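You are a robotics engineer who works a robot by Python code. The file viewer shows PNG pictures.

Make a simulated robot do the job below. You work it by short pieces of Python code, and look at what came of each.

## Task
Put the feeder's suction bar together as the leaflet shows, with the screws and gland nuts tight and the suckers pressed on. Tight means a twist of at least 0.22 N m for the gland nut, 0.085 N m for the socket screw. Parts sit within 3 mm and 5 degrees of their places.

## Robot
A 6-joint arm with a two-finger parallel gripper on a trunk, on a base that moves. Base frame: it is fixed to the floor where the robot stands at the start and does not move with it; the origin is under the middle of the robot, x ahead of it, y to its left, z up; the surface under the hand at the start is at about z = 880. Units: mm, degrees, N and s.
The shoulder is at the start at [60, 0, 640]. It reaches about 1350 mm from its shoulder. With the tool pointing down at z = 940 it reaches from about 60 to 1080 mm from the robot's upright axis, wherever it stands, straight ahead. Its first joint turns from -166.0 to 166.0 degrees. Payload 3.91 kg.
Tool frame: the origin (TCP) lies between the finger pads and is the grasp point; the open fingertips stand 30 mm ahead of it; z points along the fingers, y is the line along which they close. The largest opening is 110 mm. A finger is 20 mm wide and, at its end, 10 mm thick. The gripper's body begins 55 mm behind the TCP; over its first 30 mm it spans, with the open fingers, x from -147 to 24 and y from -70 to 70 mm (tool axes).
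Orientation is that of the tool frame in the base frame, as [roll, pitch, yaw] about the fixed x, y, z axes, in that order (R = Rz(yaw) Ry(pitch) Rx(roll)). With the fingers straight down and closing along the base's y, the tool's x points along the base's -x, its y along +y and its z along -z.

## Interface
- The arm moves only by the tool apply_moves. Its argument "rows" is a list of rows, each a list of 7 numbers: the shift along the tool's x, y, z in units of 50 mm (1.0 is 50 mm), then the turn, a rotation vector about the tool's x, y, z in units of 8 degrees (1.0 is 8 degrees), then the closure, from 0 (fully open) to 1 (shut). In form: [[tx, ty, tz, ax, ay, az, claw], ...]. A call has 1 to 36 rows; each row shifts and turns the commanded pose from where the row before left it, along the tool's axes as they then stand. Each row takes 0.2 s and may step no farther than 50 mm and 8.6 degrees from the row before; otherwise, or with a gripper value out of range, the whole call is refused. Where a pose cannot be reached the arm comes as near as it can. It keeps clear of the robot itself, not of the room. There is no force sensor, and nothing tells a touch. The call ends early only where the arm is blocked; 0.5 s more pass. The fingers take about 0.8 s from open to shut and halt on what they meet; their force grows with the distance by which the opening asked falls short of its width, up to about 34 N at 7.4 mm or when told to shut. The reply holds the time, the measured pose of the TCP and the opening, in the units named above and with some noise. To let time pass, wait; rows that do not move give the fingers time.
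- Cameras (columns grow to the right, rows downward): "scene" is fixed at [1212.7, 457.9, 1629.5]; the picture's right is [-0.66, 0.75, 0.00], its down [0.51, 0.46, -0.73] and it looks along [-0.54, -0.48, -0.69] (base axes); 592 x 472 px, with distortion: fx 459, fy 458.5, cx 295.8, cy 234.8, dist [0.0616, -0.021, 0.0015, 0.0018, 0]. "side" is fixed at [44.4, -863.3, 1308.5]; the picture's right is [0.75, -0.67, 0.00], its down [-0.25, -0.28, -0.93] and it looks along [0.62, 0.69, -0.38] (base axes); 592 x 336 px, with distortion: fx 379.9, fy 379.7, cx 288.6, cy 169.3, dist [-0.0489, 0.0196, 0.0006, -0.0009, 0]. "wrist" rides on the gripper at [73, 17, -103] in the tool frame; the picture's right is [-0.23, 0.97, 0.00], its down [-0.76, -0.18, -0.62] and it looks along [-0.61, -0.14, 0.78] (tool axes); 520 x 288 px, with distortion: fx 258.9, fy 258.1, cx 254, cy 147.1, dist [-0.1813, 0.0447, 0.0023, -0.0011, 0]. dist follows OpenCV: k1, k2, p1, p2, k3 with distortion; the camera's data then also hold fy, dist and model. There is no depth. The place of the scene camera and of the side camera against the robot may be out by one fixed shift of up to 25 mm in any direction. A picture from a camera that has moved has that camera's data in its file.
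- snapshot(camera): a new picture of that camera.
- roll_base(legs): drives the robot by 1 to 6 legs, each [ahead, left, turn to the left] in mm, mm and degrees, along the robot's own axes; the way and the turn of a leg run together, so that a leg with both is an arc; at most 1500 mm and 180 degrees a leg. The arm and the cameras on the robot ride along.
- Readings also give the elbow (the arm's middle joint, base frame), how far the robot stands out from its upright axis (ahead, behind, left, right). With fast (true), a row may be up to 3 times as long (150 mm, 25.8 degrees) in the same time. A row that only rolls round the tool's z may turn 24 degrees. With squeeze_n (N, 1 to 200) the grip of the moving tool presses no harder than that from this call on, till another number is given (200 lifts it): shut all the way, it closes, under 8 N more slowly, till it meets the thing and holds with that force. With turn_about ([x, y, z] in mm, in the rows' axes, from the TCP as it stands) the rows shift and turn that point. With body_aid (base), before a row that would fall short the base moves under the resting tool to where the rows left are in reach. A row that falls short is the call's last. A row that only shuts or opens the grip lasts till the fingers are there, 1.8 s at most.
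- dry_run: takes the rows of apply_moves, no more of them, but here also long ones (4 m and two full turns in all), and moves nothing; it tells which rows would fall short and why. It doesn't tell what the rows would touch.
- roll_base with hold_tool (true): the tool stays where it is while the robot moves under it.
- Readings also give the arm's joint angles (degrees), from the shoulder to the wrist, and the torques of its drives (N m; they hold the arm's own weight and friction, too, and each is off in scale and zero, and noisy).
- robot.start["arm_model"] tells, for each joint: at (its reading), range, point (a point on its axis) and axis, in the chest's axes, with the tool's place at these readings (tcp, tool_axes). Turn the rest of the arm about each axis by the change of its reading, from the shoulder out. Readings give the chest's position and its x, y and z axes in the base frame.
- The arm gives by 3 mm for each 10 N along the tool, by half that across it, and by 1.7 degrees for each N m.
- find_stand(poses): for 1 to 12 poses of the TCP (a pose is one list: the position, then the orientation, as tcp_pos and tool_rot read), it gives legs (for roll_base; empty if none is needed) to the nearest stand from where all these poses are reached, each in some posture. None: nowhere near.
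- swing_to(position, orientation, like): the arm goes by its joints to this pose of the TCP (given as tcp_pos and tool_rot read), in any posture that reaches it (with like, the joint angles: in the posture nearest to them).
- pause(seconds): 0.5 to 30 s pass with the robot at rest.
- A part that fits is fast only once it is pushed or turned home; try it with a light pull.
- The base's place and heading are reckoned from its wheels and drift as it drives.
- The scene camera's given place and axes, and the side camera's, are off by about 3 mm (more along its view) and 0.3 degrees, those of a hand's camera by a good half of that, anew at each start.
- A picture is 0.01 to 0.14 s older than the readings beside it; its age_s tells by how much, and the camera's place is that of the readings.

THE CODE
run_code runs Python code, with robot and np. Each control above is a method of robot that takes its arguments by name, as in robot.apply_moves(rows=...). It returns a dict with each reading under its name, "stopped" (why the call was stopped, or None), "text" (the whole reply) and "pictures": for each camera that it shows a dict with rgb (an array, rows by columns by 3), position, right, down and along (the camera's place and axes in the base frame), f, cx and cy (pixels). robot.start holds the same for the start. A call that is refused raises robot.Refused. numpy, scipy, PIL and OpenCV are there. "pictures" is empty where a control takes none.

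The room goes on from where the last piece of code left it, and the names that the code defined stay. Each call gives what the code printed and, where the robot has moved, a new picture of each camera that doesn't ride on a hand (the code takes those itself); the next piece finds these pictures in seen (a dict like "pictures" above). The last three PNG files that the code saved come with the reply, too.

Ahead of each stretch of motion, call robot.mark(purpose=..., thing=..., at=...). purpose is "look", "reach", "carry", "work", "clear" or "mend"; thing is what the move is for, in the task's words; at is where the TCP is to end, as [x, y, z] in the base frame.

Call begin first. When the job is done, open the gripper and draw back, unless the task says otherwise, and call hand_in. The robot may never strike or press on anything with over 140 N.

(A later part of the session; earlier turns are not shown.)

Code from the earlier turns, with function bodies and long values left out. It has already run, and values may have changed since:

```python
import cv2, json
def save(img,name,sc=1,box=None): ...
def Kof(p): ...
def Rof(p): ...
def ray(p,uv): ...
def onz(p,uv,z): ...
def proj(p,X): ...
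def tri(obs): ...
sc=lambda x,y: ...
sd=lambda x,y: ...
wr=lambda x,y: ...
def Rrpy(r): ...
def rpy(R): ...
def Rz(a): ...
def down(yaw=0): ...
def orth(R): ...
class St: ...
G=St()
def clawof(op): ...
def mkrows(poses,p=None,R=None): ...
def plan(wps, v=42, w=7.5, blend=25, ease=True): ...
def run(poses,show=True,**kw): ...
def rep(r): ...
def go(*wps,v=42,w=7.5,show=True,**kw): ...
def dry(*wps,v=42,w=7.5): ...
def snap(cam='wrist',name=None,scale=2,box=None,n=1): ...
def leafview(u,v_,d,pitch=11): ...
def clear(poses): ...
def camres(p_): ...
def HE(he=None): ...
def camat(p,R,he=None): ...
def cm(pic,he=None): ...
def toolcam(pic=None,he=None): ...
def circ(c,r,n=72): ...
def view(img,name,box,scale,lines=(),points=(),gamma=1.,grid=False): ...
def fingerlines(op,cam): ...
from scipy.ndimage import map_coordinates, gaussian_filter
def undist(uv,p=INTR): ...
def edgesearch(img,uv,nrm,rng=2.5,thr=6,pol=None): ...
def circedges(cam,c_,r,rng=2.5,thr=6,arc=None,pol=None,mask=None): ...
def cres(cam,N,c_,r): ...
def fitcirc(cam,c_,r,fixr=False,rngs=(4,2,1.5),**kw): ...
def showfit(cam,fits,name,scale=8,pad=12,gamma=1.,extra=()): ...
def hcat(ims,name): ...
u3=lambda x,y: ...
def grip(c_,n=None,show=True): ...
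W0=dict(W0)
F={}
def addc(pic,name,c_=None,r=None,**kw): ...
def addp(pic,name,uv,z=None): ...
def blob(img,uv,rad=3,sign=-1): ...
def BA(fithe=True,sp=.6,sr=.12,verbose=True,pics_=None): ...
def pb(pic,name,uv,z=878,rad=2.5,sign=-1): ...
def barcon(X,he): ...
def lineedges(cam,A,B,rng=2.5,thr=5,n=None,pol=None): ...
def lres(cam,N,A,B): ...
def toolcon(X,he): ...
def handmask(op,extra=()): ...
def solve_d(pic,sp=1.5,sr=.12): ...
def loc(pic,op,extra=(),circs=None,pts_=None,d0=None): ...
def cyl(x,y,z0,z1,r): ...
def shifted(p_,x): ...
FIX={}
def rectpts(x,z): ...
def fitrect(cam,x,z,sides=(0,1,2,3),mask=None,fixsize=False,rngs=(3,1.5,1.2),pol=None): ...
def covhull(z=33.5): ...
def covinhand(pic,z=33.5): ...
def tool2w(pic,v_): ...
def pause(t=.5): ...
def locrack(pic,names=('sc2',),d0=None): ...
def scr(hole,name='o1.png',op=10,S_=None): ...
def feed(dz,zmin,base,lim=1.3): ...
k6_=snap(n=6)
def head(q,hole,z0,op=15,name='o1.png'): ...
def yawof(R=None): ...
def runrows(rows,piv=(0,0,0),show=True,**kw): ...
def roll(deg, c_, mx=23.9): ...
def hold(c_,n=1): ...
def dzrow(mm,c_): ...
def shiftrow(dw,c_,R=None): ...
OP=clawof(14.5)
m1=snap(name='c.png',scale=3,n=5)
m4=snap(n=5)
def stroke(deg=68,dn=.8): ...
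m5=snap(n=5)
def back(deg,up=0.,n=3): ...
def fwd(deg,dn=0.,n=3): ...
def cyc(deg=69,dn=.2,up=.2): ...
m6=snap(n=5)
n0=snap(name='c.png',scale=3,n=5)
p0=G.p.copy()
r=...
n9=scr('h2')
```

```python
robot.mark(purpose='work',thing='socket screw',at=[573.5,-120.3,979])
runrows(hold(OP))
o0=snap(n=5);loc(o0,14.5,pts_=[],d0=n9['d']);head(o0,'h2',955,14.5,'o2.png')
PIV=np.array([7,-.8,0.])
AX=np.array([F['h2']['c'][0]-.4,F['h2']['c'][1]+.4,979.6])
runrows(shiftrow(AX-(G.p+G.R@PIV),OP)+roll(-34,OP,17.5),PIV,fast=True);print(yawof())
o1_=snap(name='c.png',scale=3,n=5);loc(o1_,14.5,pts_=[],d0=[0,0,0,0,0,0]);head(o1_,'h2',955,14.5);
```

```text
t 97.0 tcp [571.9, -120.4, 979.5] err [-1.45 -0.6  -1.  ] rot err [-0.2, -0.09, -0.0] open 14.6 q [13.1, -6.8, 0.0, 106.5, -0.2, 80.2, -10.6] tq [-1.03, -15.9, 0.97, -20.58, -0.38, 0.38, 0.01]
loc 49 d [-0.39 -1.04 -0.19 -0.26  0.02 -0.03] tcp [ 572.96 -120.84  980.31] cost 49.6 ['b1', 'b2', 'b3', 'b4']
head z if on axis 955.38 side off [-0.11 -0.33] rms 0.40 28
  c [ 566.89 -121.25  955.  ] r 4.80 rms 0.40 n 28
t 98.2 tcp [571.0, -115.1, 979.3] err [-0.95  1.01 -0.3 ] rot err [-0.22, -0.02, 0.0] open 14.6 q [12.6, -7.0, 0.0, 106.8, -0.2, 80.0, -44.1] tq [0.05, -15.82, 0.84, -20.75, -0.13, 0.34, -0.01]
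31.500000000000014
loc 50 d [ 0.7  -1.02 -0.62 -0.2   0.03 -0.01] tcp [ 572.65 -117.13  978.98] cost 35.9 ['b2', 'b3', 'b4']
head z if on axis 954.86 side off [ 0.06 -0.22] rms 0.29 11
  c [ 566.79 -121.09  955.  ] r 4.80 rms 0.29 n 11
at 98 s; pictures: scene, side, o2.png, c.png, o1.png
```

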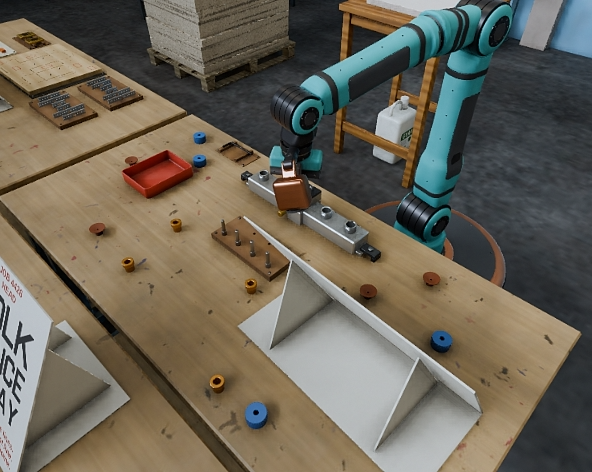

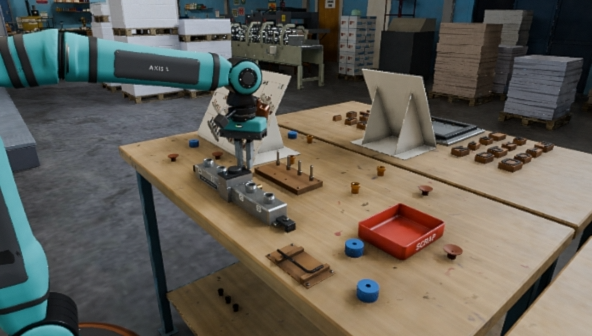

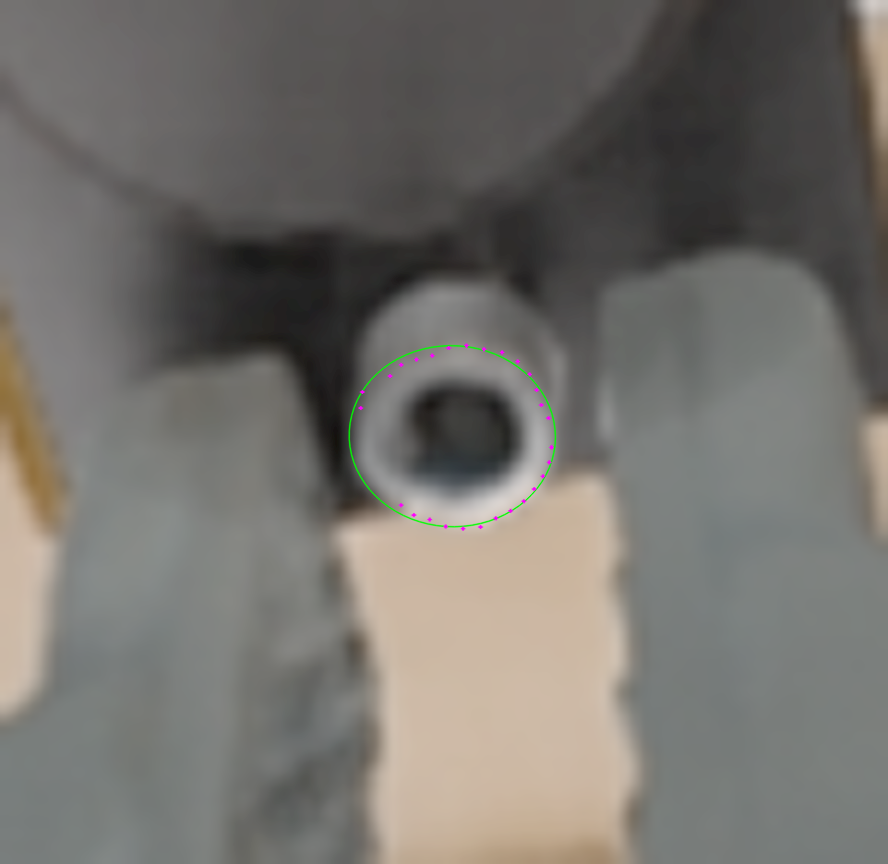

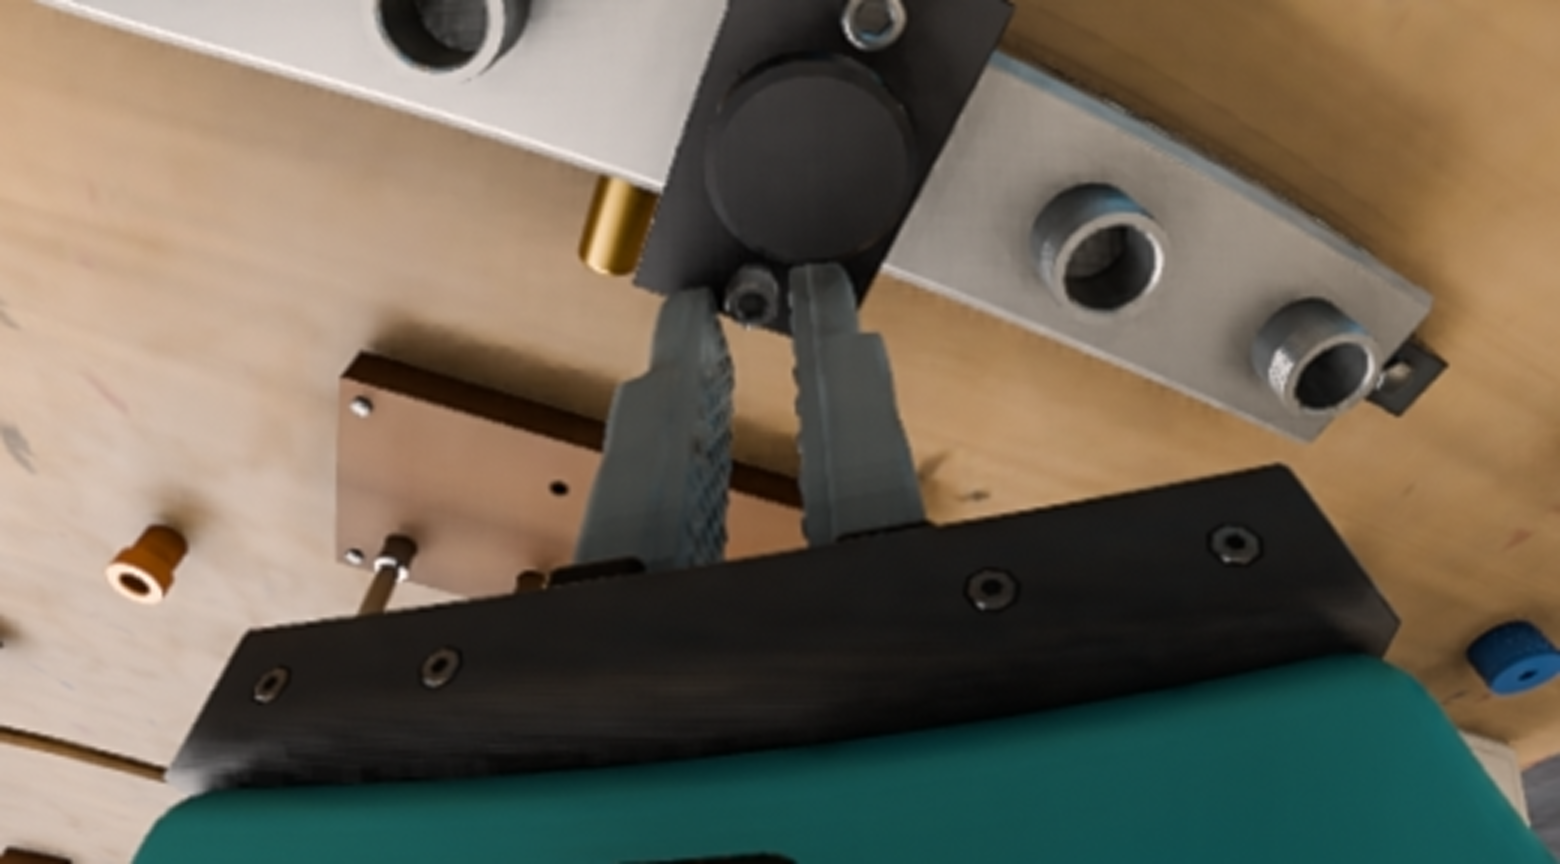

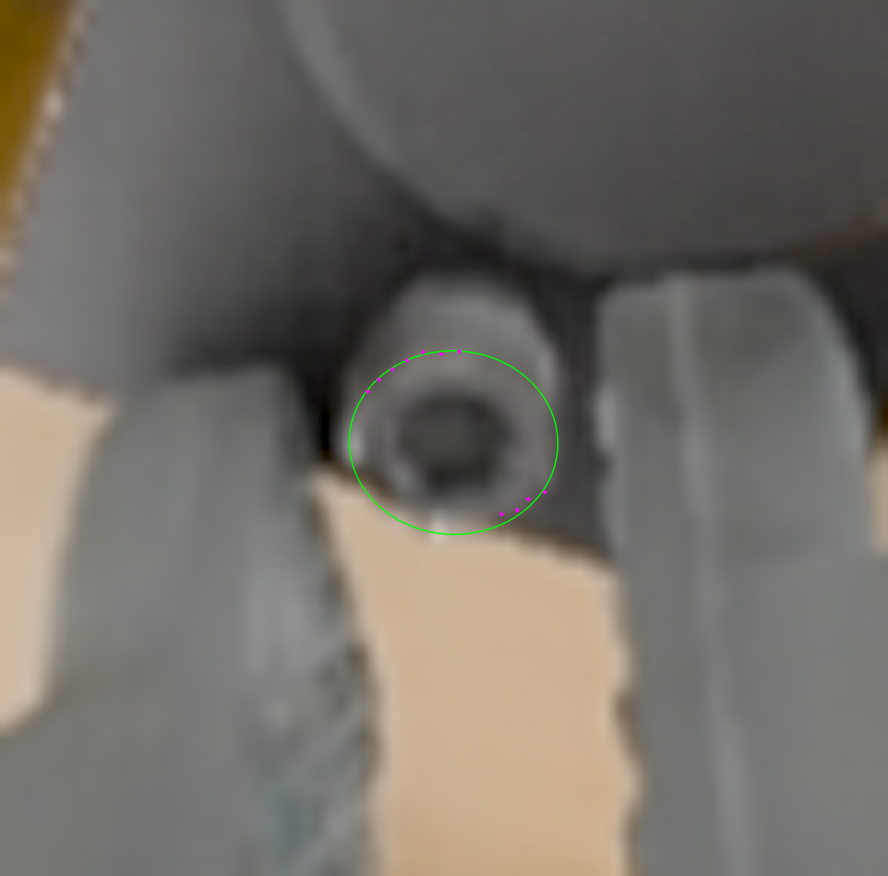

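```python
runrows(cyc(69,1.0,.6)*4,PIV,fast=True)
o2=snap(n=5);loc(o2,14.5,pts_=[],d0=o1_['d']);head(o2,'h2',954,14.5,None)
runrows(cyc(69,.3,.3)*4,PIV,fast=True)
runrows(cyc()*4,PIV,fast=True);print(yawof(),G.p)
o3=snap(n=5);loc(o3,14.5,pts_=[],d0=o1_['d']);head(o3,'h2',953,14.5);
```

```text
t 106.4 tcp [572.6, -116.6, 979.0] err [ 0.65 -0.49  1.  ] rot err [-0.19, 0.12, 0.4] open 14.7 q [12.7, -6.9, 0.0, 106.8, -0.2, 80.0, -44.6] tq [0.16, -15.01, 0.24, -20.82, -0.21, 0.44, 0.02]
loc 51 d [ 0.87 -1.91  0.11 -0.17  0.03  0.31] tcp [ 572.82 -118.02  978.11] cost 42.8 ['b2', 'b3', 'b4']
head z if on axis 954.43 side off [ 0.13 -0.43] rms 0.14 14
t 115.0 tcp [571.6, -115.5, 977.6] err [-0.35  0.61 -0.4 ] rot err [-0.19, 0.12, 0.0] open 14.5 q [12.7, -6.9, 0.0, 106.9, -0.2, 80.0, -44.3] tq [0.17, -15.63, 1.01, -19.94, -0.16, 0.4, -0.07]
t 123.8 tcp [570.9, -114.4, 978.2] err [-1.05  1.71  0.2 ] rot err [-0.26, -0.16, 0.0] open 14.7 q [12.6, -7.0, 0.0, 107.0, -0.3, 79.8, -44.2] tq [-0.71, -15.07, 0.9, -20.24, -0.24, 0.4, 0.01]
31.500000000000007 [ 571.95 -116.11  978.  ]
loc 52 d [ 0.08 -1.28 -0.01 -0.25  0.02  0.08] tcp [ 572.03 -117.39  977.99] cost 46.3 ['b2', 'b3', 'b4']
head z if on axis 953.52 side off [ 0.17 -0.59] rms 0.31 20
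  c [ 567.24 -121.37  953.  ] r 4.80 rms 0.31 n 20
at 124 s; pictures: scene, side, o1.png
```

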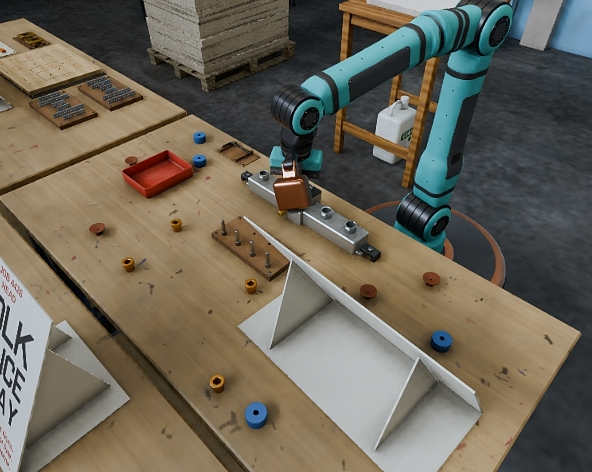

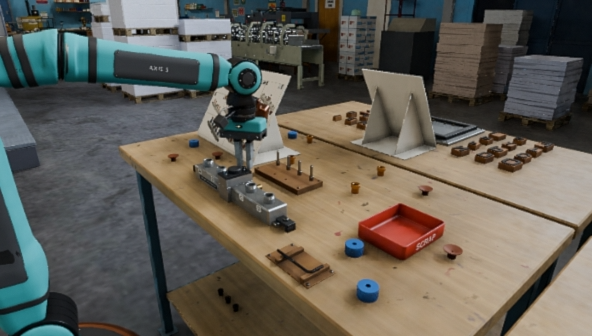

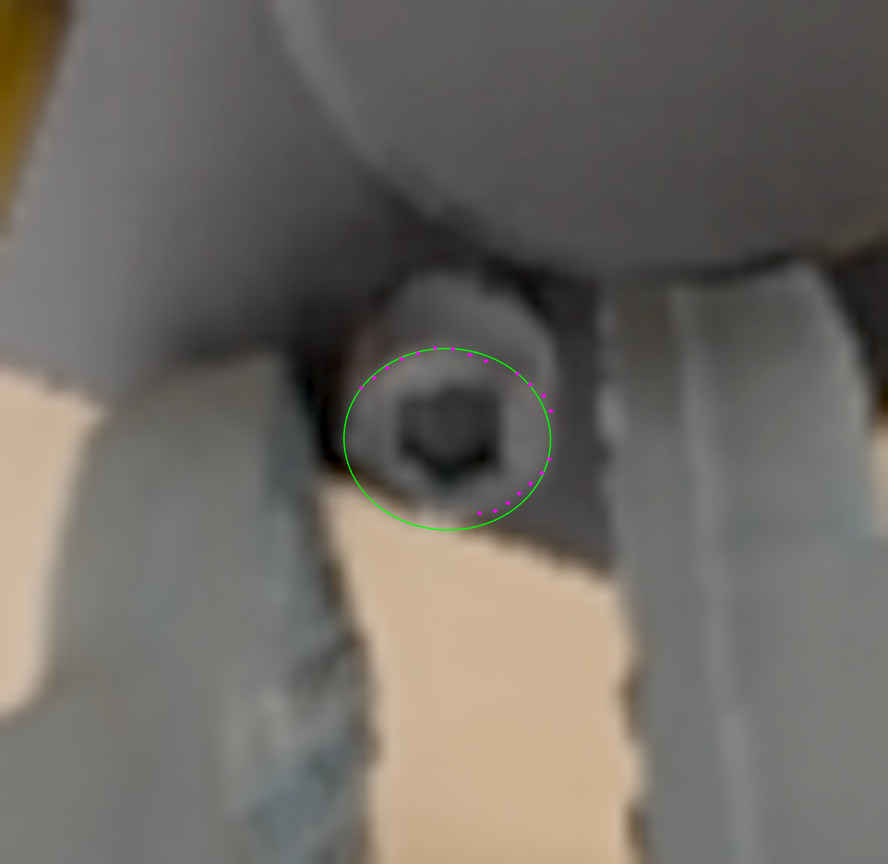

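```python
def sock(q,hole,z0,name=None,pr=True):
    ck=cm(q);c_=F[hole]['c'].copy();c_[2]=z0
    f=fitcirc(ck,c_,2.7,rngs=(2,1.5,1),pol=(1,1,1),thr=3)
    o,d_=ray(ck,proj(ck,f['c']));h_=F[hole]['c'];t=((h_-o)[:2]@d_[:2])/(d_[:2]@d_[:2]);X=o+t*d_
    if pr: print('pic',q['id'],'socket z %.2f'%X[2],'side',(X-h_)[:2],'r %.2f rms %.2f'%(f['r'],f['rms']))
    u=proj(ck,f['c']);u=np.round(u);return view(q['rgb'],name,(u[0]-13,u[1]-16,u[0]+13,u[1]+12),10,gamma=.6)
hcat([sock(q,'h1',954) for q in(k6_,m1,m5,m6,n0)],'o1.png');hcat([sock(q,'h2',954) for q in(o0,o1_,o2,o3)],'o2.png')
```

```text
pic 32 socket z 955.20 side [0.04 0.16] r 3.03 rms 0.15
pic 33 socket z 955.00 side [ 0.17 -0.51] r 3.12 rms 0.27
pic 37 socket z 954.36 side [ 0.19 -0.57] r 3.08 rms 0.26
pic 38 socket z 953.36 side [ 0.09 -0.27] r 2.87 rms 0.23
pic 39 socket z 953.68 side [0. 0.] r 3.08 rms 0.30
pic 49 socket z 955.51 side [-0.01 -0.04] r 3.14 rms 0.12
pic 50 socket z 954.53 side [ 0.05 -0.16] r 2.69 rms 0.27
pic 51 socket z 954.16 side [ 0.03 -0.09] r 2.90 rms 0.31
pic 52 socket z 952.78 side [ 0.11 -0.38] r 2.59 rms 0.25
at 124 s; pictures: o1.png, o2.png
```

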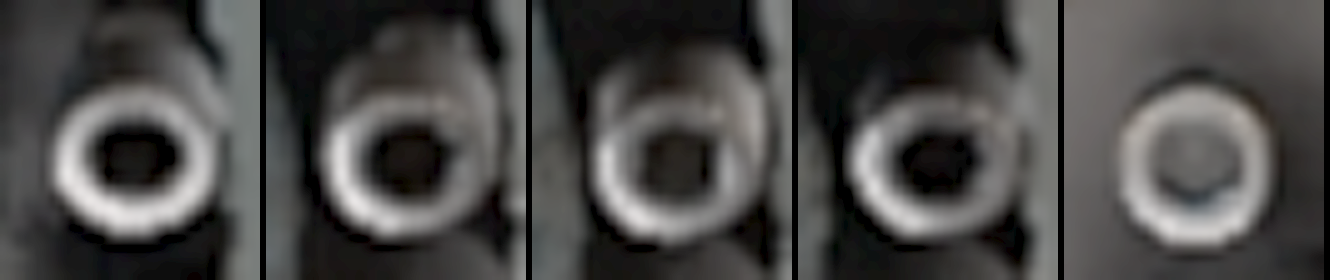

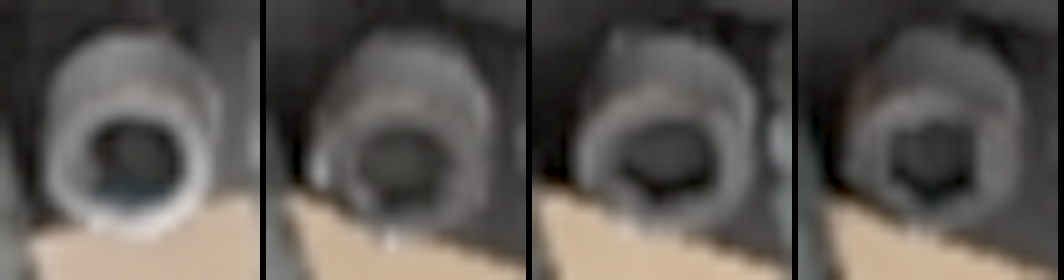

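```python
def cyc2(deg=69,dn=.2): return hold(OP)+back(deg,dn)+hold(1)+fwd(deg,dn)
r=runrows(hold(1)+fwd(69,.2)+cyc2()*3,PIV,fast=True)
for i in range(2):
    if r['joint torques'][6]>.1: break
    r=runrows(cyc2()*(4 if i==0 else 3),PIV,fast=True)
print(yawof())
o4=snap(n=4);loc(o4,9,pts_=[],d0=[0,0,0,0,0,0]);hcat([sock(o4,'h2',951.5),view(o4['rgb'],None,(200,50,310,130),6,gamma=.6)],'o1.png')
```

```text
t 132.0 tcp [569.6, -122.8, 978.0] err [-2.84  1.28  0.2 ] rot err [0.18, 0.24, 0.1] open 8.4 q [13.6, -6.7, 0.0, 106.7, 0.1, 80.2, 23.8] tq [-1.68, -14.86, 0.83, -24.9, 0.62, -1.28, -0.04]
t 140.7 tcp [570.9, -123.4, 978.1] err [-1.54  0.68  0.3 ] rot err [-0.1, 0.2, -0.1] open 8.6 q [13.5, -6.7, 0.0, 106.7, -0.2, 80.1, 24.1] tq [-3.87, -14.01, 0.65, -22.29, 0.76, -0.6, 0.05]
t 147.4 tcp [571.1, -123.8, 978.2] err [-1.34  0.28  0.4 ] rot err [0.42, 0.05, -0.3] open 8.9 q [13.8, -6.7, 0.0, 106.6, 0.3, 80.1, 24.0] tq [-0.72, -14.49, 1.15, -22.17, -0.07, -0.76, -0.06]
-37.5
loc 53 d [ 0.28 -1.07 -0.53  0.04  0.06 -0.05] tcp [ 572.72 -125.15  977.27] cost 28.1 ['b1', 'b2']
pic 53 socket z 950.52 side [-0.24 -0.18] r 2.77 rms 0.21
at 147 s; pictures: scene, side, o1.png
```

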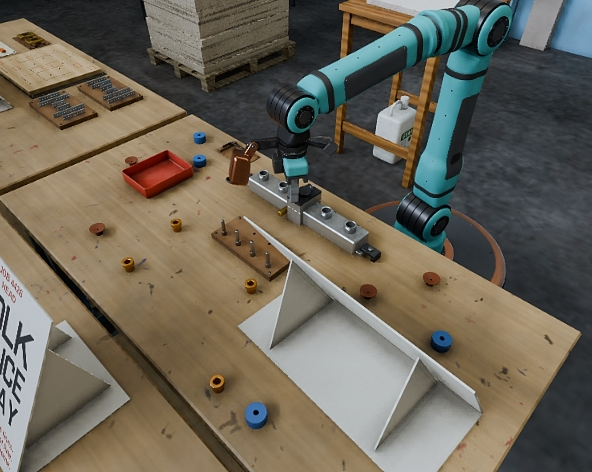

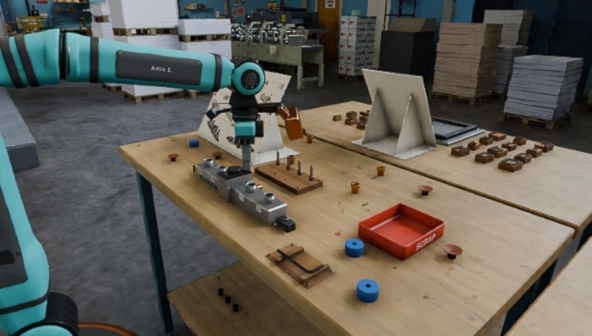

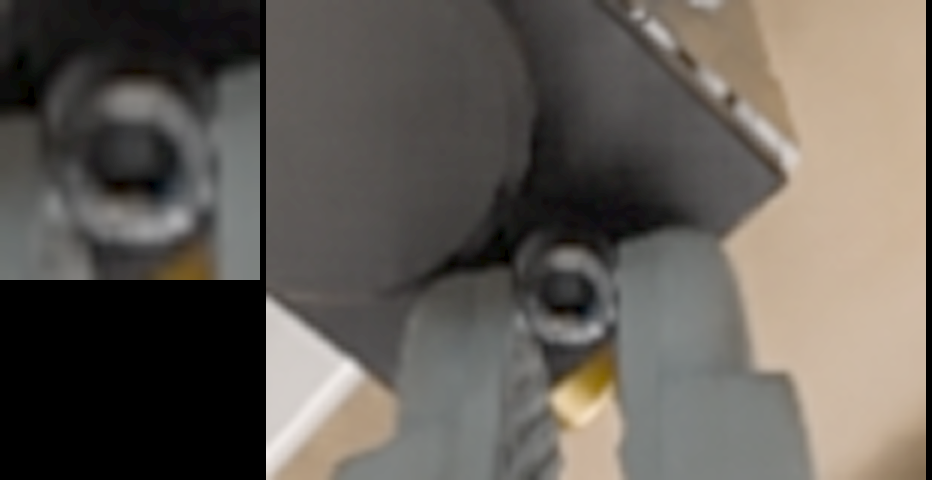

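```python
ims=[]
for i in range(5):
    r=runrows(cyc2(),PIV,fast=True)
    q=snap(n=4);loc(q,9,pts_=[],d0=[0,0,0,0,0,0]);ims.append(sock(q,'h2',951))
    if r['joint torques'][6]>.1: break
hcat(ims,'o1.png')
```

```text
t 150.2 tcp [569.8, -123.2, 978.1] err [-2.64  0.88  0.3 ] rot err [0.22, -0.04, -0.0] open 8.9 q [13.7, -6.8, 0.0, 106.7, 0.2, 79.9, 23.9] tq [-1.9, -14.08, 0.9, -19.4, 0.05, -0.11, -0.07]
loc 54 d [-0.24 -0.53  0.15  0.01  0.06  0.03] tcp [ 572.2  -124.61  977.95] cost 28.6 ['b1', 'b2']
pic 54 socket z 950.38 side [-0.02 -0.02] r 2.66 rms 0.20
t 152.8 tcp [571.1, -123.5, 977.6] err [-1.34  0.58 -0.2 ] rot err [0.16, 0.38, 0.2] open 8.8 q [13.6, -6.6, 0.0, 106.6, 0.0, 80.3, 23.7] tq [-2.07, -13.05, 0.62, -23.82, 0.1, -1.66, -0.13]
loc 55 d [-0.5  -0.2  -0.03 -0.01  0.05  0.19] tcp [ 571.94 -124.28  977.77] cost 27.1 ['b1', 'b2']
pic 55 socket z 952.03 side [-0.01 -0.01] r 3.12 rms 0.23
t 155.8 tcp [570.0, -123.9, 977.0] err [-2.44  0.18 -0.8 ] rot err [0.0, -0.0, -0.2] open 8.6 q [13.6, -6.8, 0.0, 106.8, 0.0, 79.9, 24.1] tq [-1.61, -14.91, 0.78, -20.98, 0.32, 0.0, -0.14]
loc 56 d [ 0.02 -0.11  0.55 -0.01  0.06  0.01] tcp [ 572.46 -124.19  978.35] cost 24.1 ['b1', 'b2']
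pic 56 socket z 950.27 side [0.35 0.27] r 2.60 rms 0.30
t 158.4 tcp [570.1, -124.2, 977.0] err [-2.34 -0.12 -0.8 ] rot err [0.38, -0.17, -0.3] open 8.7 q [13.8, -6.8, 0.0, 106.8, 0.3, 79.8, 24.0] tq [-1.48, -16.2, 0.96, -19.75, 0.42, 0.76, 0.0]
loc 57 d [ 0.11 -0.73 -0.39  0.03  0.05 -0.07] tcp [ 572.55 -124.81  977.41] cost 32.6 ['b1', 'b2']
pic 57 socket z 950.87 side [-0.14 -0.1 ] r 3.14 rms 0.15
t 161.4 tcp [570.3, -124.1, 977.4] err [-2.14 -0.02 -0.4 ] rot err [-0.02, 0.14, 0.1] open 8.7 q [13.6, -6.7, 0.0, 106.6, 0.0, 80.1, 23.8] tq [-1.36, -15.14, 1.1, -21.04, 0.34, -0.08, 0.03]
loc 58 d [ 0.46 -0.44  0.95 -0.03  0.05  0.13] tcp [ 572.9  -124.52  978.75] cost 21.2 ['b1', 'b2']
pic 58 socket z 950.99 side [0.41 0.31] r 2.94 rms 0.43
at 161 s; pictures: scene, side, o1.png
```

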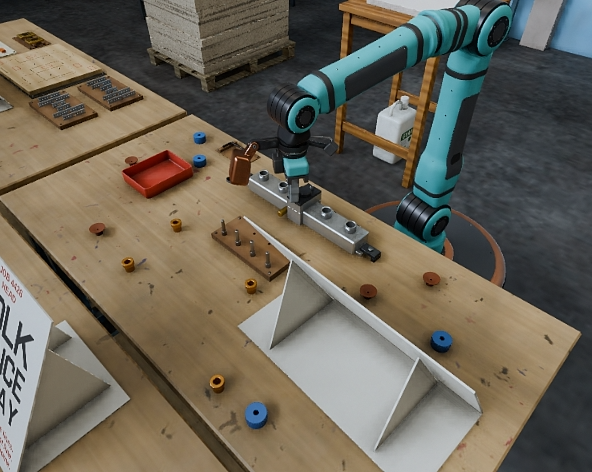

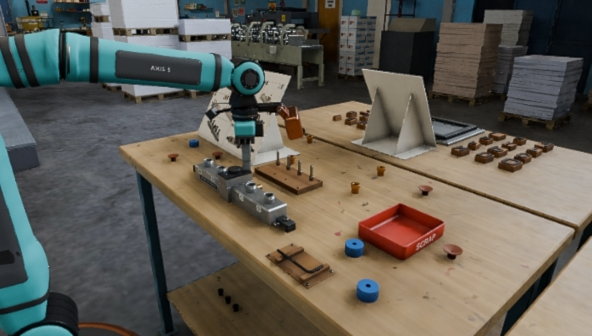

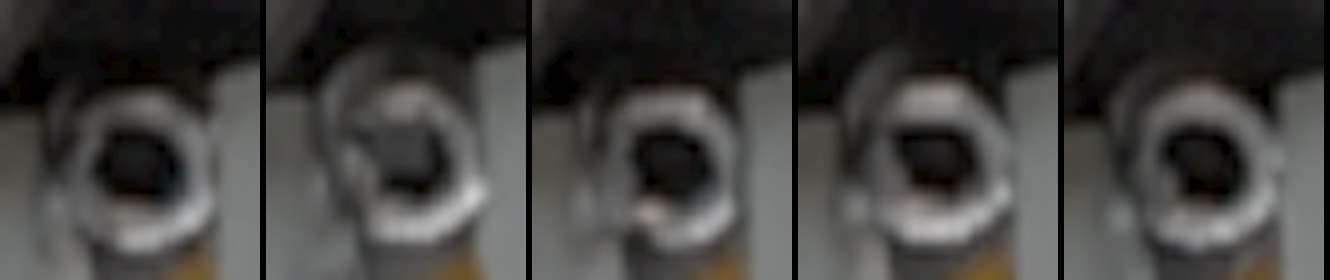

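```python
runrows(hold(OP)+back(69,.2),PIV,fast=True)
p1=snap(n=8);loc(p1,14.5,pts_=[],d0=o1_['d'])
r=runrows(hold(1)+fwd(30,.1,4),PIV)
tq=[r['joint torques'][6]]
runrows(hold(OP)+back(30,.1,2),PIV,fast=True)
p2=snap(n=8);loc(p2,14.5,pts_=[],d0=o1_['d'])
def rect_sock(q,hole,z,half=7,res=30):
    ck=cm(q);t=np.linspace(-half,half,int(2*half*res));X,Y=np.meshgrid(t,t)
    P=np.c_[F[hole]['c'][0]+Y.ravel(),F[hole]['c'][1]+X.ravel(),np.full(X.size,z)];uv=proj(ck,P).reshape(*X.shape,2).astype(np.float32)
    im=cv2.remap(q['rgb'],uv[...,0],uv[...,1],cv2.INTER_CUBIC).astype(float);m=im[len(t)//4:-len(t)//4,len(t)//4:-len(t)//4]
    return (np.clip((im-m.min())/(np.percentile(m,98)-m.min()),0,1)**.8*255).astype(np.uint8)
for q in(p1,p2): sock(q,'h2',951)
hcat([rect_sock(o3,'h2',952.8),rect_sock(p1,'h2',950.5),rect_sock(p2,'h2',950.5)],'o1.png')
```

```text
t 163.0 tcp [571.8, -116.0, 979.1] err [-0.15  0.11  1.1 ] rot err [-0.1, 0.17, 0.1] open 14.8 q [12.8, -6.9, 0.0, 106.9, 0.0, 80.0, -44.5] tq [-0.95, -15.47, 1.03, -20.65, -0.15, 0.48, -0.01]
loc 59 d [ 0.23 -2.39  0.16 -0.07  0.02  0.07] tcp [ 572.18 -118.51  978.16] cost 37.9 ['b2', 'b3', 'b4']
t 164.8 tcp [571.3, -119.1, 978.1] err [-2.08  0.37  0.2 ] rot err [0.2, 0.11, 0.1] open 8.7 q [13.2, -6.7, 0.0, 106.7, 0.1, 80.0, -14.8] tq [0.32, -15.94, 0.71, -20.78, -1.08, -0.03, -0.05]
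t 166.2 tcp [571.3, -116.1, 978.9] err [-0.65  0.01  0.9 ] rot err [-0.1, 0.17, 0.1] open 14.8 q [12.8, -6.9, 0.0, 106.9, -0.1, 80.1, -44.4] tq [-0.19, -15.39, 0.84, -20.51, -0.14, 0.37, 0.04]
loc 60 d [ 0.11 -2.08  0.18 -0.12  0.02  0.08] tcp [ 572.06 -118.19  978.18] cost 39.9 ['b2', 'b3', 'b4']
pic 59 socket z 950.10 side [ 0.07 -0.21] r 2.69 rms 0.38
pic 60 socket z 951.06 side [ 0.28 -0.93] r 3.28 rms 0.20
at 166 s; pictures: scene, side, o1.png
```

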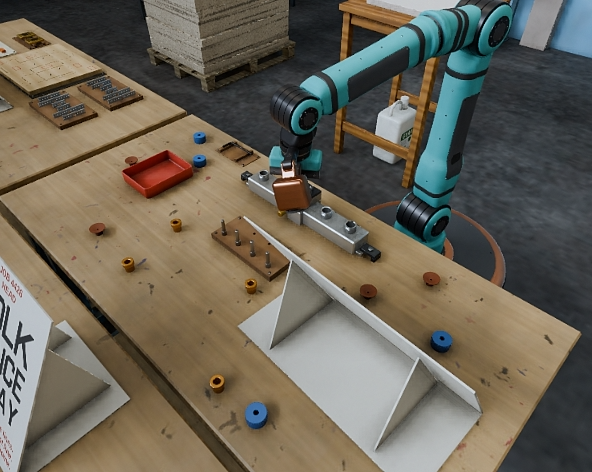

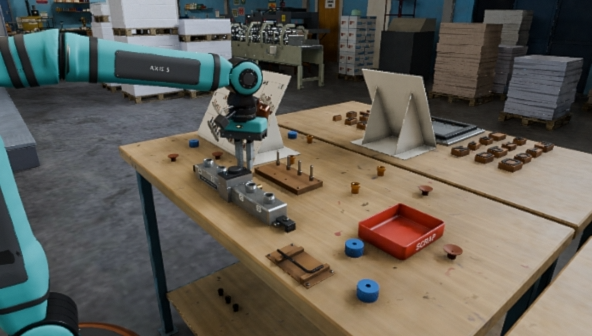

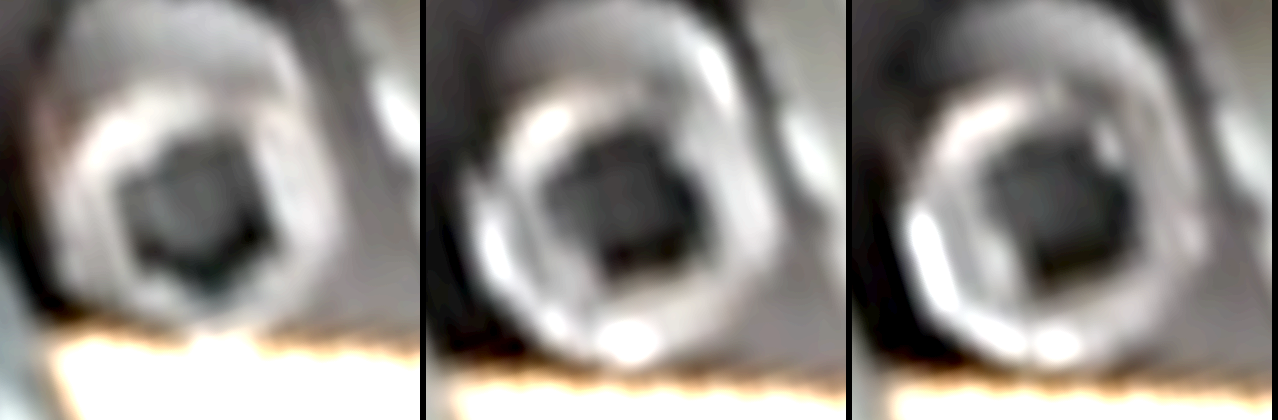

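```python
def hexang(q,hole,z):
    ck=cm(q);c_=F[hole]['c'].copy();c_[2]=z;g_=q['rgb'].astype(float).mean(2)
    f=fitcirc(ck,c_,2.7,rngs=(1.5,1.2,1),pol=(1,1,1),thr=3);c_=f['c']
    t=np.linspace(0,2*np.pi,120,endpoint=False);out=[]
    def ring(r_): uv=proj(ck,c_+r_*np.c_[np.cos(t),np.sin(t),0*t]);return map_coordinates(g_,[uv[:,1],uv[:,0]],order=3)
    for r_ in(2.3,2.7,3.0):
        I=np.log(ring(r_)+8);h_=-(I*np.exp(6j*t)).mean()*2;out.append('%.0f (%.2f)'%(np.degrees(np.angle(h_))/6%60,abs(h_)))
    print(q['id'],hole,'corner angle',out)
for q,hh,z in[(k6_,'h1',955.2),(m1,'h1',955.2),(m4,'h1',955),(m5,'h1',954.3),(m6,'h1',953.3),(n0,'h1',953.3),(o0,'h2',955.3),(o1_,'h2',955),(o2,'h2',954.2),(o3,'h2',952.8)]+[(G.pics[i],'h2',950.5) for i in range(53,61)]: hexang(q,hh,z)
```

```text
32 h1 corner angle ['12 (0.05)', '12 (0.03)', '15 (0.01)']
33 h1 corner angle ['7 (0.05)', '3 (0.08)', '2 (0.08)']
36 h1 corner angle ['53 (0.01)', '24 (0.01)', '24 (0.01)']
37 h1 corner angle ['32 (0.02)', '23 (0.08)', '22 (0.09)']
38 h1 corner angle ['10 (0.03)', '23 (0.02)', '31 (0.02)']
39 h1 corner angle ['48 (0.06)', '52 (0.05)', '58 (0.03)']
49 h2 corner angle ['58 (0.03)', '1 (0.04)', '60 (0.02)']
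50 h2 corner angle ['56 (0.10)', '56 (0.09)', '57 (0.07)']
51 h2 corner angle ['5 (0.11)', '5 (0.07)', '5 (0.06)']
52 h2 corner angle ['11 (0.15)', '12 (0.12)', '10 (0.06)']
53 h2 corner angle ['42 (0.11)', '41 (0.09)', '37 (0.05)']
54 h2 corner angle ['37 (0.14)', '38 (0.10)', '37 (0.07)']
55 h2 corner angle ['29 (0.12)', '21 (0.04)', '12 (0.06)']
56 h2 corner angle ['22 (0.14)', '20 (0.11)', '19 (0.09)']
57 h2 corner angle ['43 (0.04)', '39 (0.06)', '41 (0.06)']
58 h2 corner angle ['37 (0.06)', '39 (0.03)', '55 (0.01)']
59 h2 corner angle ['43 (0.11)', '43 (0.05)', '47 (0.04)']
60 h2 corner angle ['46 (0.12)', '49 (0.11)', '52 (0.09)']
at 166 s; pictures: none, as the robot has not moved
```

```python
runrows(hold(1),PIV)
q0=snap(n=3);loc(q0,9,pts_=[],d0=o1_['d'])
r=runrows(dzrow(-2,1)*2,PIV)
q1=snap(n=3);loc(q1,9,pts_=[],d0=q0['d']-[0,0,3,0,0,0])
if r['joint torques'][3]<-25:
    r=runrows(dzrow(-1.75,1)*2,PIV)
    q2=snap(n=3);loc(q2,9,pts_=[],d0=q1['d']-[0,0,3,0,0,0])
else: q2=q1
hcat([view(q['rgb'],None,(225,70,285,125),8,gamma=.6) for q in(q0,q1,q2)],'o1.png')
```

```text
t 166.7 tcp [571.0, -116.3, 977.8] err [-0.95 -0.19 -0.2 ] rot err [0.33, -0.15, 0.2] open 8.4 q [13.0, -7.0, 0.0, 107.0, 0.4, 79.9, -44.7] tq [1.58, -15.75, 0.68, -19.51, -0.64, 0.3, -0.05]
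loc 61 d [-0.3  -1.37  0.34  0.14  0.01  0.06] tcp [ 571.65 -117.48  978.34] cost 44.1 ['b2', 'b3', 'b4']
t 167.3 tcp [571.0, -116.4, 977.8] err [-0.95 -0.29 -4.2 ] rot err [0.36, -0.01, 0.2] open 8.4 q [12.9, -7.0, 0.0, 107.0, 0.4, 79.9, -44.6] tq [-0.83, -20.83, 0.53, -26.59, -0.15, 0.11, 0.07]
loc 62 d [-0.3  -1.36 -3.54  0.13  0.01  0.03] tcp [ 571.65 -117.48  978.46] cost 48.6 ['b2', 'b3', 'b4']
t 168.1 tcp [571.1, -116.6, 980.3] err [-0.85 -0.49 -5.2 ] rot err [0.43, -0.32, 0.3] open 8.4 q [13.0, -7.2, 0.0, 106.9, 0.5, 80.0, -44.8] tq [-0.25, -25.79, 0.92, -30.66, -0.56, 0.5, 0.08]
loc 63 d [-0.4  -1.31 -4.84  0.15 -0.01  0.08] tcp [ 571.56 -117.43  980.66] cost 54.9 ['b2', 'b3', 'b4']
at 168 s; pictures: scene, side, o1.png
```

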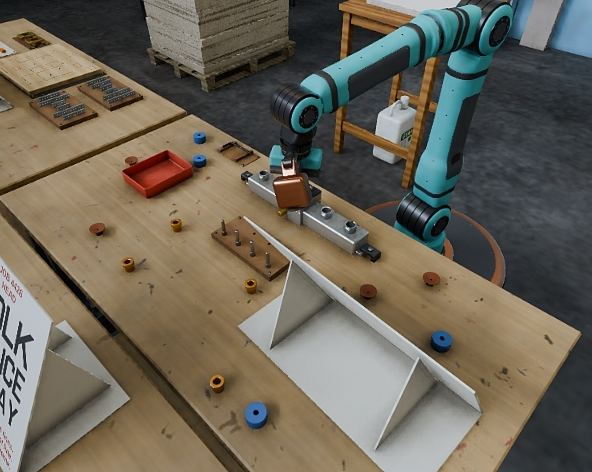

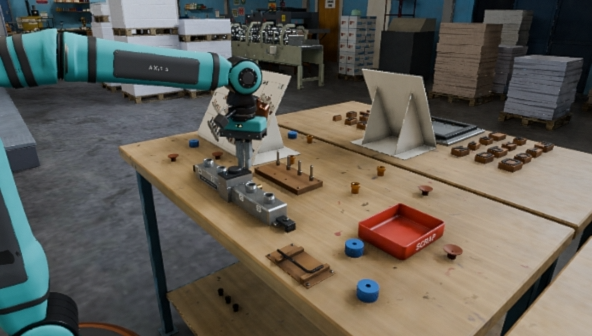

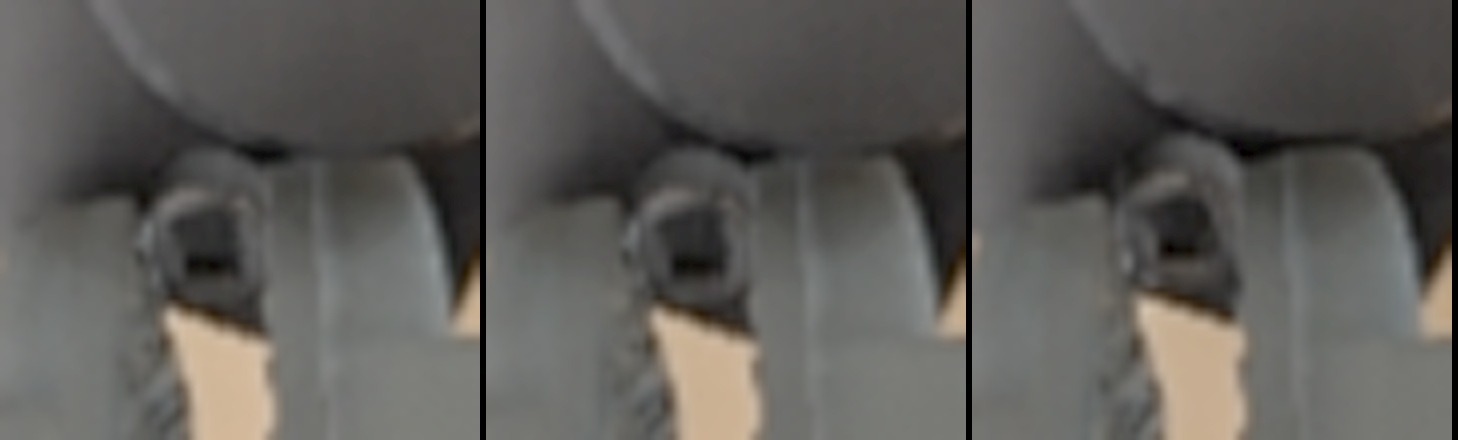

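```python
runrows(dzrow(4.8,1)+hold(clawof(16)),PIV)
PIV=np.array([-7,-.8,0.]);AX=np.array([F['h1']['c'][0]-.3,F['h1']['c'][1]+.8,978.2])
robot.mark(purpose='work',thing='socket screw',at=(AX-G.R@PIV).tolist())
tgt=AX-G.R@PIV
go((G.p+[0,0,16],),([*tgt[:2],997],),([*tgt[:2],988],),v=25)
r0=snap(n=4);loc(r0,16,pts_=[],d0=[0,0,0,0,0,0]);sock(r0,'h1',953.3)
err=tool2w(r0,PIV)[:2]-F['h1']['c'][:2];print(err)
if np.abs(err).max()<1.6:
    go(([*(tgt[:2]-.5*err),978.2],None,OP),v=10)
    runrows(cyc()*4,PIV,fast=True);runrows(cyc()*4,PIV,fast=True);runrows(cyc()*4,PIV,fast=True)
    r1=snap(n=6);loc(r1,14.5,pts_=[],d0=[0,0,0,0,0,0]);hcat([sock(r1,'h1',951.3),rect_sock(r1,'h1',951.3)],'o1.png');hexang(r1,'h1',951.3)
```

```text
t 168.9 tcp [570.4, -115.5, 981.3] err [-1.55  0.61  0.6 ] rot err [0.05, -0.09, 0.4] open 16.2 q [12.8, -7.1, 0.0, 106.7, 0.0, 80.3, -44.6] tq [-0.92, -15.88, 1.14, -20.88, -0.28, 0.36, 0.01]
t 170.4 tcp [503.8, -119.9, 987.9] err [-2.37  0.62 -0.1 ] rot err [0.09, 0.05, 0.4] open 16.2 q [15.1, -13.2, 0.0, 111.5, 0.0, 81.7, -46.9] tq [-0.73, -8.42, 0.62, -20.65, -0.23, 0.28, 0.04]
loc 64 d [-0.47 -0.9  -0.17 -0.06  0.07  0.19] tcp [ 505.7  -121.42  987.83] cost 56.7 ['b1', 'b2', 'b3']
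pic 64 socket z 953.22 side [ 0.14 -0.4 ] r 3.00 rms 0.24
[-0.78 -0.08]
t 171.1 tcp [505.5, -119.8, 978.2] err [-1.06  0.68  0.  ] rot err [0.09, 0.05, 0.4] open 14.5 q [15.0, -13.0, 0.0, 112.4, 0.0, 80.6, -46.8] tq [-1.1, -9.37, 1.04, -19.37, -0.17, 0.4, -0.05]
t 180.2 tcp [504.5, -119.8, 979.2] err [-2.06  0.68  1.  ] rot err [-0.17, -0.1, 0.2] open 15.1 q [15.0, -13.1, 0.0, 112.4, -0.1, 80.5, -46.6] tq [-0.31, -9.07, 1.35, -20.72, -0.16, 0.45, 0.02]
t 188.6 tcp [505.7, -119.6, 977.5] err [-0.86  0.88 -0.7 ] rot err [0.06, 0.28, 0.5] open 15.1 q [15.0, -12.9, 0.0, 112.2, -0.1, 80.7, -46.9] tq [-2.3, -8.04, 0.7, -21.59, 0.46, -0.4, -0.03]
t 197.6 tcp [505.7, -119.2, 979.3] err [-0.86  1.28  1.1 ] rot err [-0.02, 0.22, 0.2] open 14.8 q [15.0, -13.0, 0.0, 112.3, 0.0, 80.7, -46.7] tq [-0.93, -8.39, 1.06, -21.32, 0.11, 0.3, -0.01]
loc 65 d [ 0.01 -0.61  0.31 -0.04  0.1   0.12] tcp [ 506.57 -121.09  978.51] cost 54.2 ['b1', 'b2', 'b3']
pic 65 socket z 951.30 side [ 0.13 -0.38] r 2.82 rms 0.37
65 h1 corner angle ['9 (0.09)', '5 (0.10)', '4 (0.09)']
at 198 s; pictures: scene, side, o1.png
```

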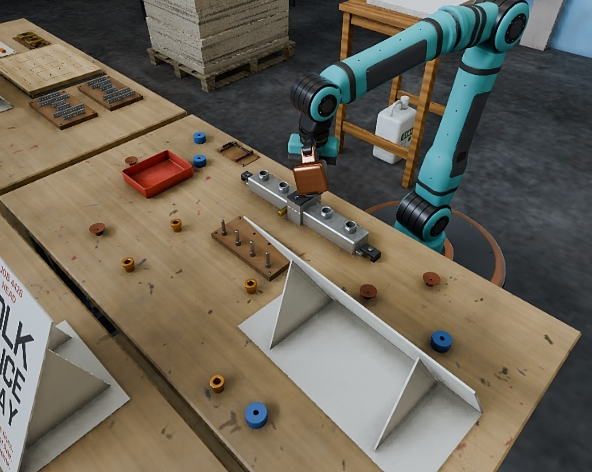

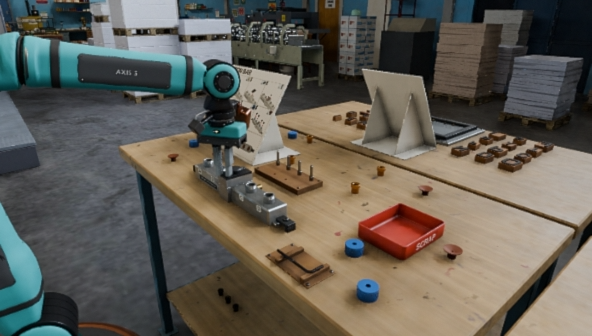

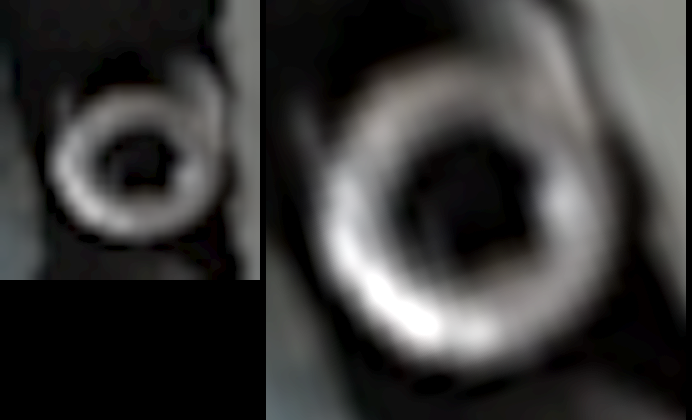

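```python
runrows(cyc()*3,PIV,fast=True)
r2=snap(n=6);loc(r2,14.5,pts_=[],d0=r1['d']);sock(r2,'h1',950.8);hexang(r2,'h1',950.8)
runrows(cyc(36),PIV,fast=True)
r3=snap(n=6);loc(r3,14.5,pts_=[],d0=r1['d']);sock(r3,'h1',950.8);hexang(r3,'h1',950.8)
hcat([rect_sock(q,'h1',950.8) for q in(r1,r2,r3)],'o1.png')
```

```text
t 204.2 tcp [505.6, -119.4, 978.6] err [-0.96  1.08  0.4 ] rot err [-0.22, -0.02, -0.1] open 14.6 q [15.0, -13.1, 0.0, 112.4, -0.2, 80.4, -46.5] tq [-0.37, -8.79, 0.59, -20.8, -0.1, 0.41, -0.02]
loc 66 d [ 0.14 -1.35 -0.39 -0.18  0.09  0.07] tcp [ 506.7  -121.84  977.81] cost 54.1 ['b1', 'b2', 'b3']
pic 66 socket z 951.16 side [ 0.24 -0.72] r 3.07 rms 0.31
66 h1 corner angle ['46 (0.03)', '20 (0.01)', '13 (0.01)']
t 207.0 tcp [505.5, -119.7, 978.4] err [-1.06  0.78  0.2 ] rot err [-0.1, 0.17, 0.3] open 14.7 q [15.0, -13.0, 0.0, 112.3, -0.1, 80.7, -46.8] tq [-0.29, -9.08, 0.24, -21.17, -0.12, 0.35, 0.02]
loc 67 d [ 0.48 -1.36  0.23 -0.17  0.11  0.29] tcp [ 507.03 -121.84  978.43] cost 57.2 ['b1', 'b2', 'b3']
pic 67 socket z 950.98 side [ 0.21 -0.61] r 3.11 rms 0.35
67 h1 corner angle ['55 (0.04)', '0 (0.04)', '6 (0.03)']
at 207 s; pictures: scene, side, o1.png
```

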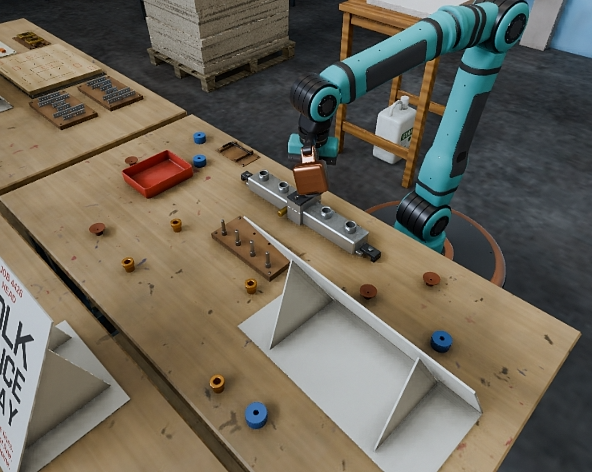

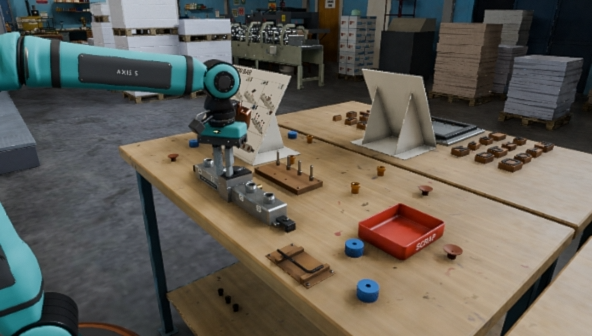

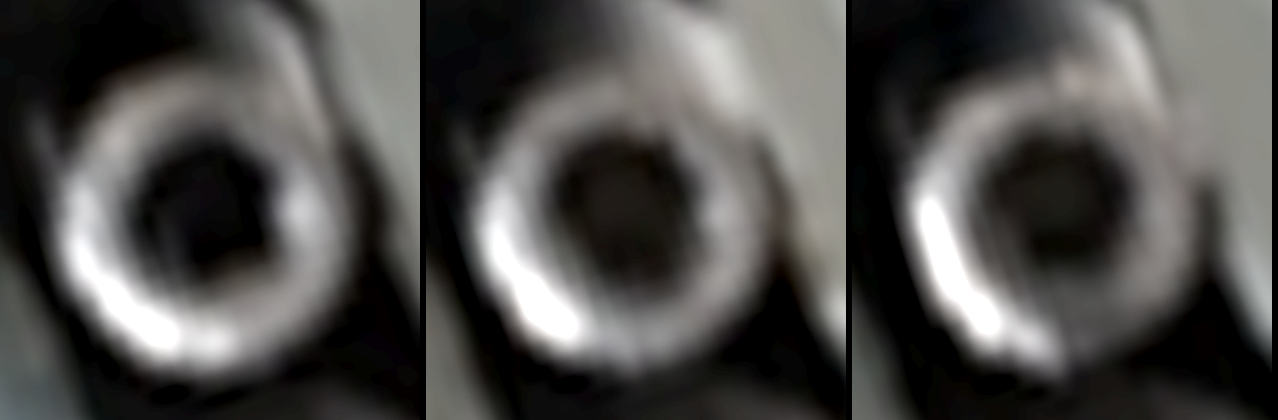

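```python
sp_=snap('side',n=8);ss_=snap('scene',n=8)
D2=shifted(sp_,FIX['side']);S2=shifted(ss_,FIX['scene']);cw=cm(W0)
w12=lambda x,y:((x+.5)/12-.5+195,(y+.5)/12-.5)
for n,u,v_ in[('long end',(1068,38),(592,800)),('bend',(290,190),(715,887)),('short end',(330,465),(772,863)),('rail1 far top',(352,530),(790,858)),('rail2 far top',(955,455),(688,790)),('plate scr',(265,555),(808,886)),('plate scr',(148,88),(712,937)),('plate scr',(1184,390),(648,777))]:
    print(n,tri([(cw,w12(*u)),(D2,sd(*v_))]))
view(sp_['rgb'],'o1.png',(255,235,345,295),14,gamma=.8);view(ss_['rgb'],'o2.png',(210,132,270,175),16,gamma=.8)
print([onz(D2,sd(*u),877) for u in[(20,440),(400,770),(800,1070)]])
print(G.r['text'])
```

```text
long end (array([ 446.96, -397.63,  889.14]), [0.19, 0.19])
bend (array([ 443.27, -486.95,  889.56]), [0.2, 0.2])
short end (array([ 475.28, -491.67,  889.45]), [0.31, 0.31])
rail1 far top (array([ 485.03, -492.44,  887.46]), [0.83, 0.83])
rail2 far top (array([ 491.91, -419.07,  885.76]), [0.69, 0.69])
plate scr (array([ 486.51, -504.62,  878.35]), [0.58, 0.58])
plate scr (array([ 428.8 , -501.03,  878.31]), [0.83, 0.83])
plate scr (array([ 491.39, -390.28,  879.63]), [0.85, 0.85])
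[array([441.84, 325.59, 877.  ]), array([ 401.65, -296.47,  877.  ]), array([ 398.69, -579.81,  877.  ])]
t: 207.0
tcp_pos: [505.5, -119.7, 978.4]
tool_rot: [180.0, -0.2, -148.2]
opening: 14.7
joint angles: [15.0, -13.0, 0.0, 112.3, -0.1, 80.7, -46.8]
joint torques: [-0.29, -9.08, 0.24, -21.17, -0.12, 0.35, 0.02]
elbow: [-25.5, 22.6, 1226.1]
joints allow a turn about the tool's z of: [210.0, -120.0]
robot x, y, heading: [0.9, -1.1, -0.2]
stands out: [640.0, 305.0, 305.0, 305.0]
chest position: [60.6, -1.0, 639.6]
chest axes: [[1.0, 0.0, -0.0018], [0.0, 1.0, 0.0003], [0.0018, -0.0003, 1.0]]
at 207 s; pictures: o1.png, o2.png
```

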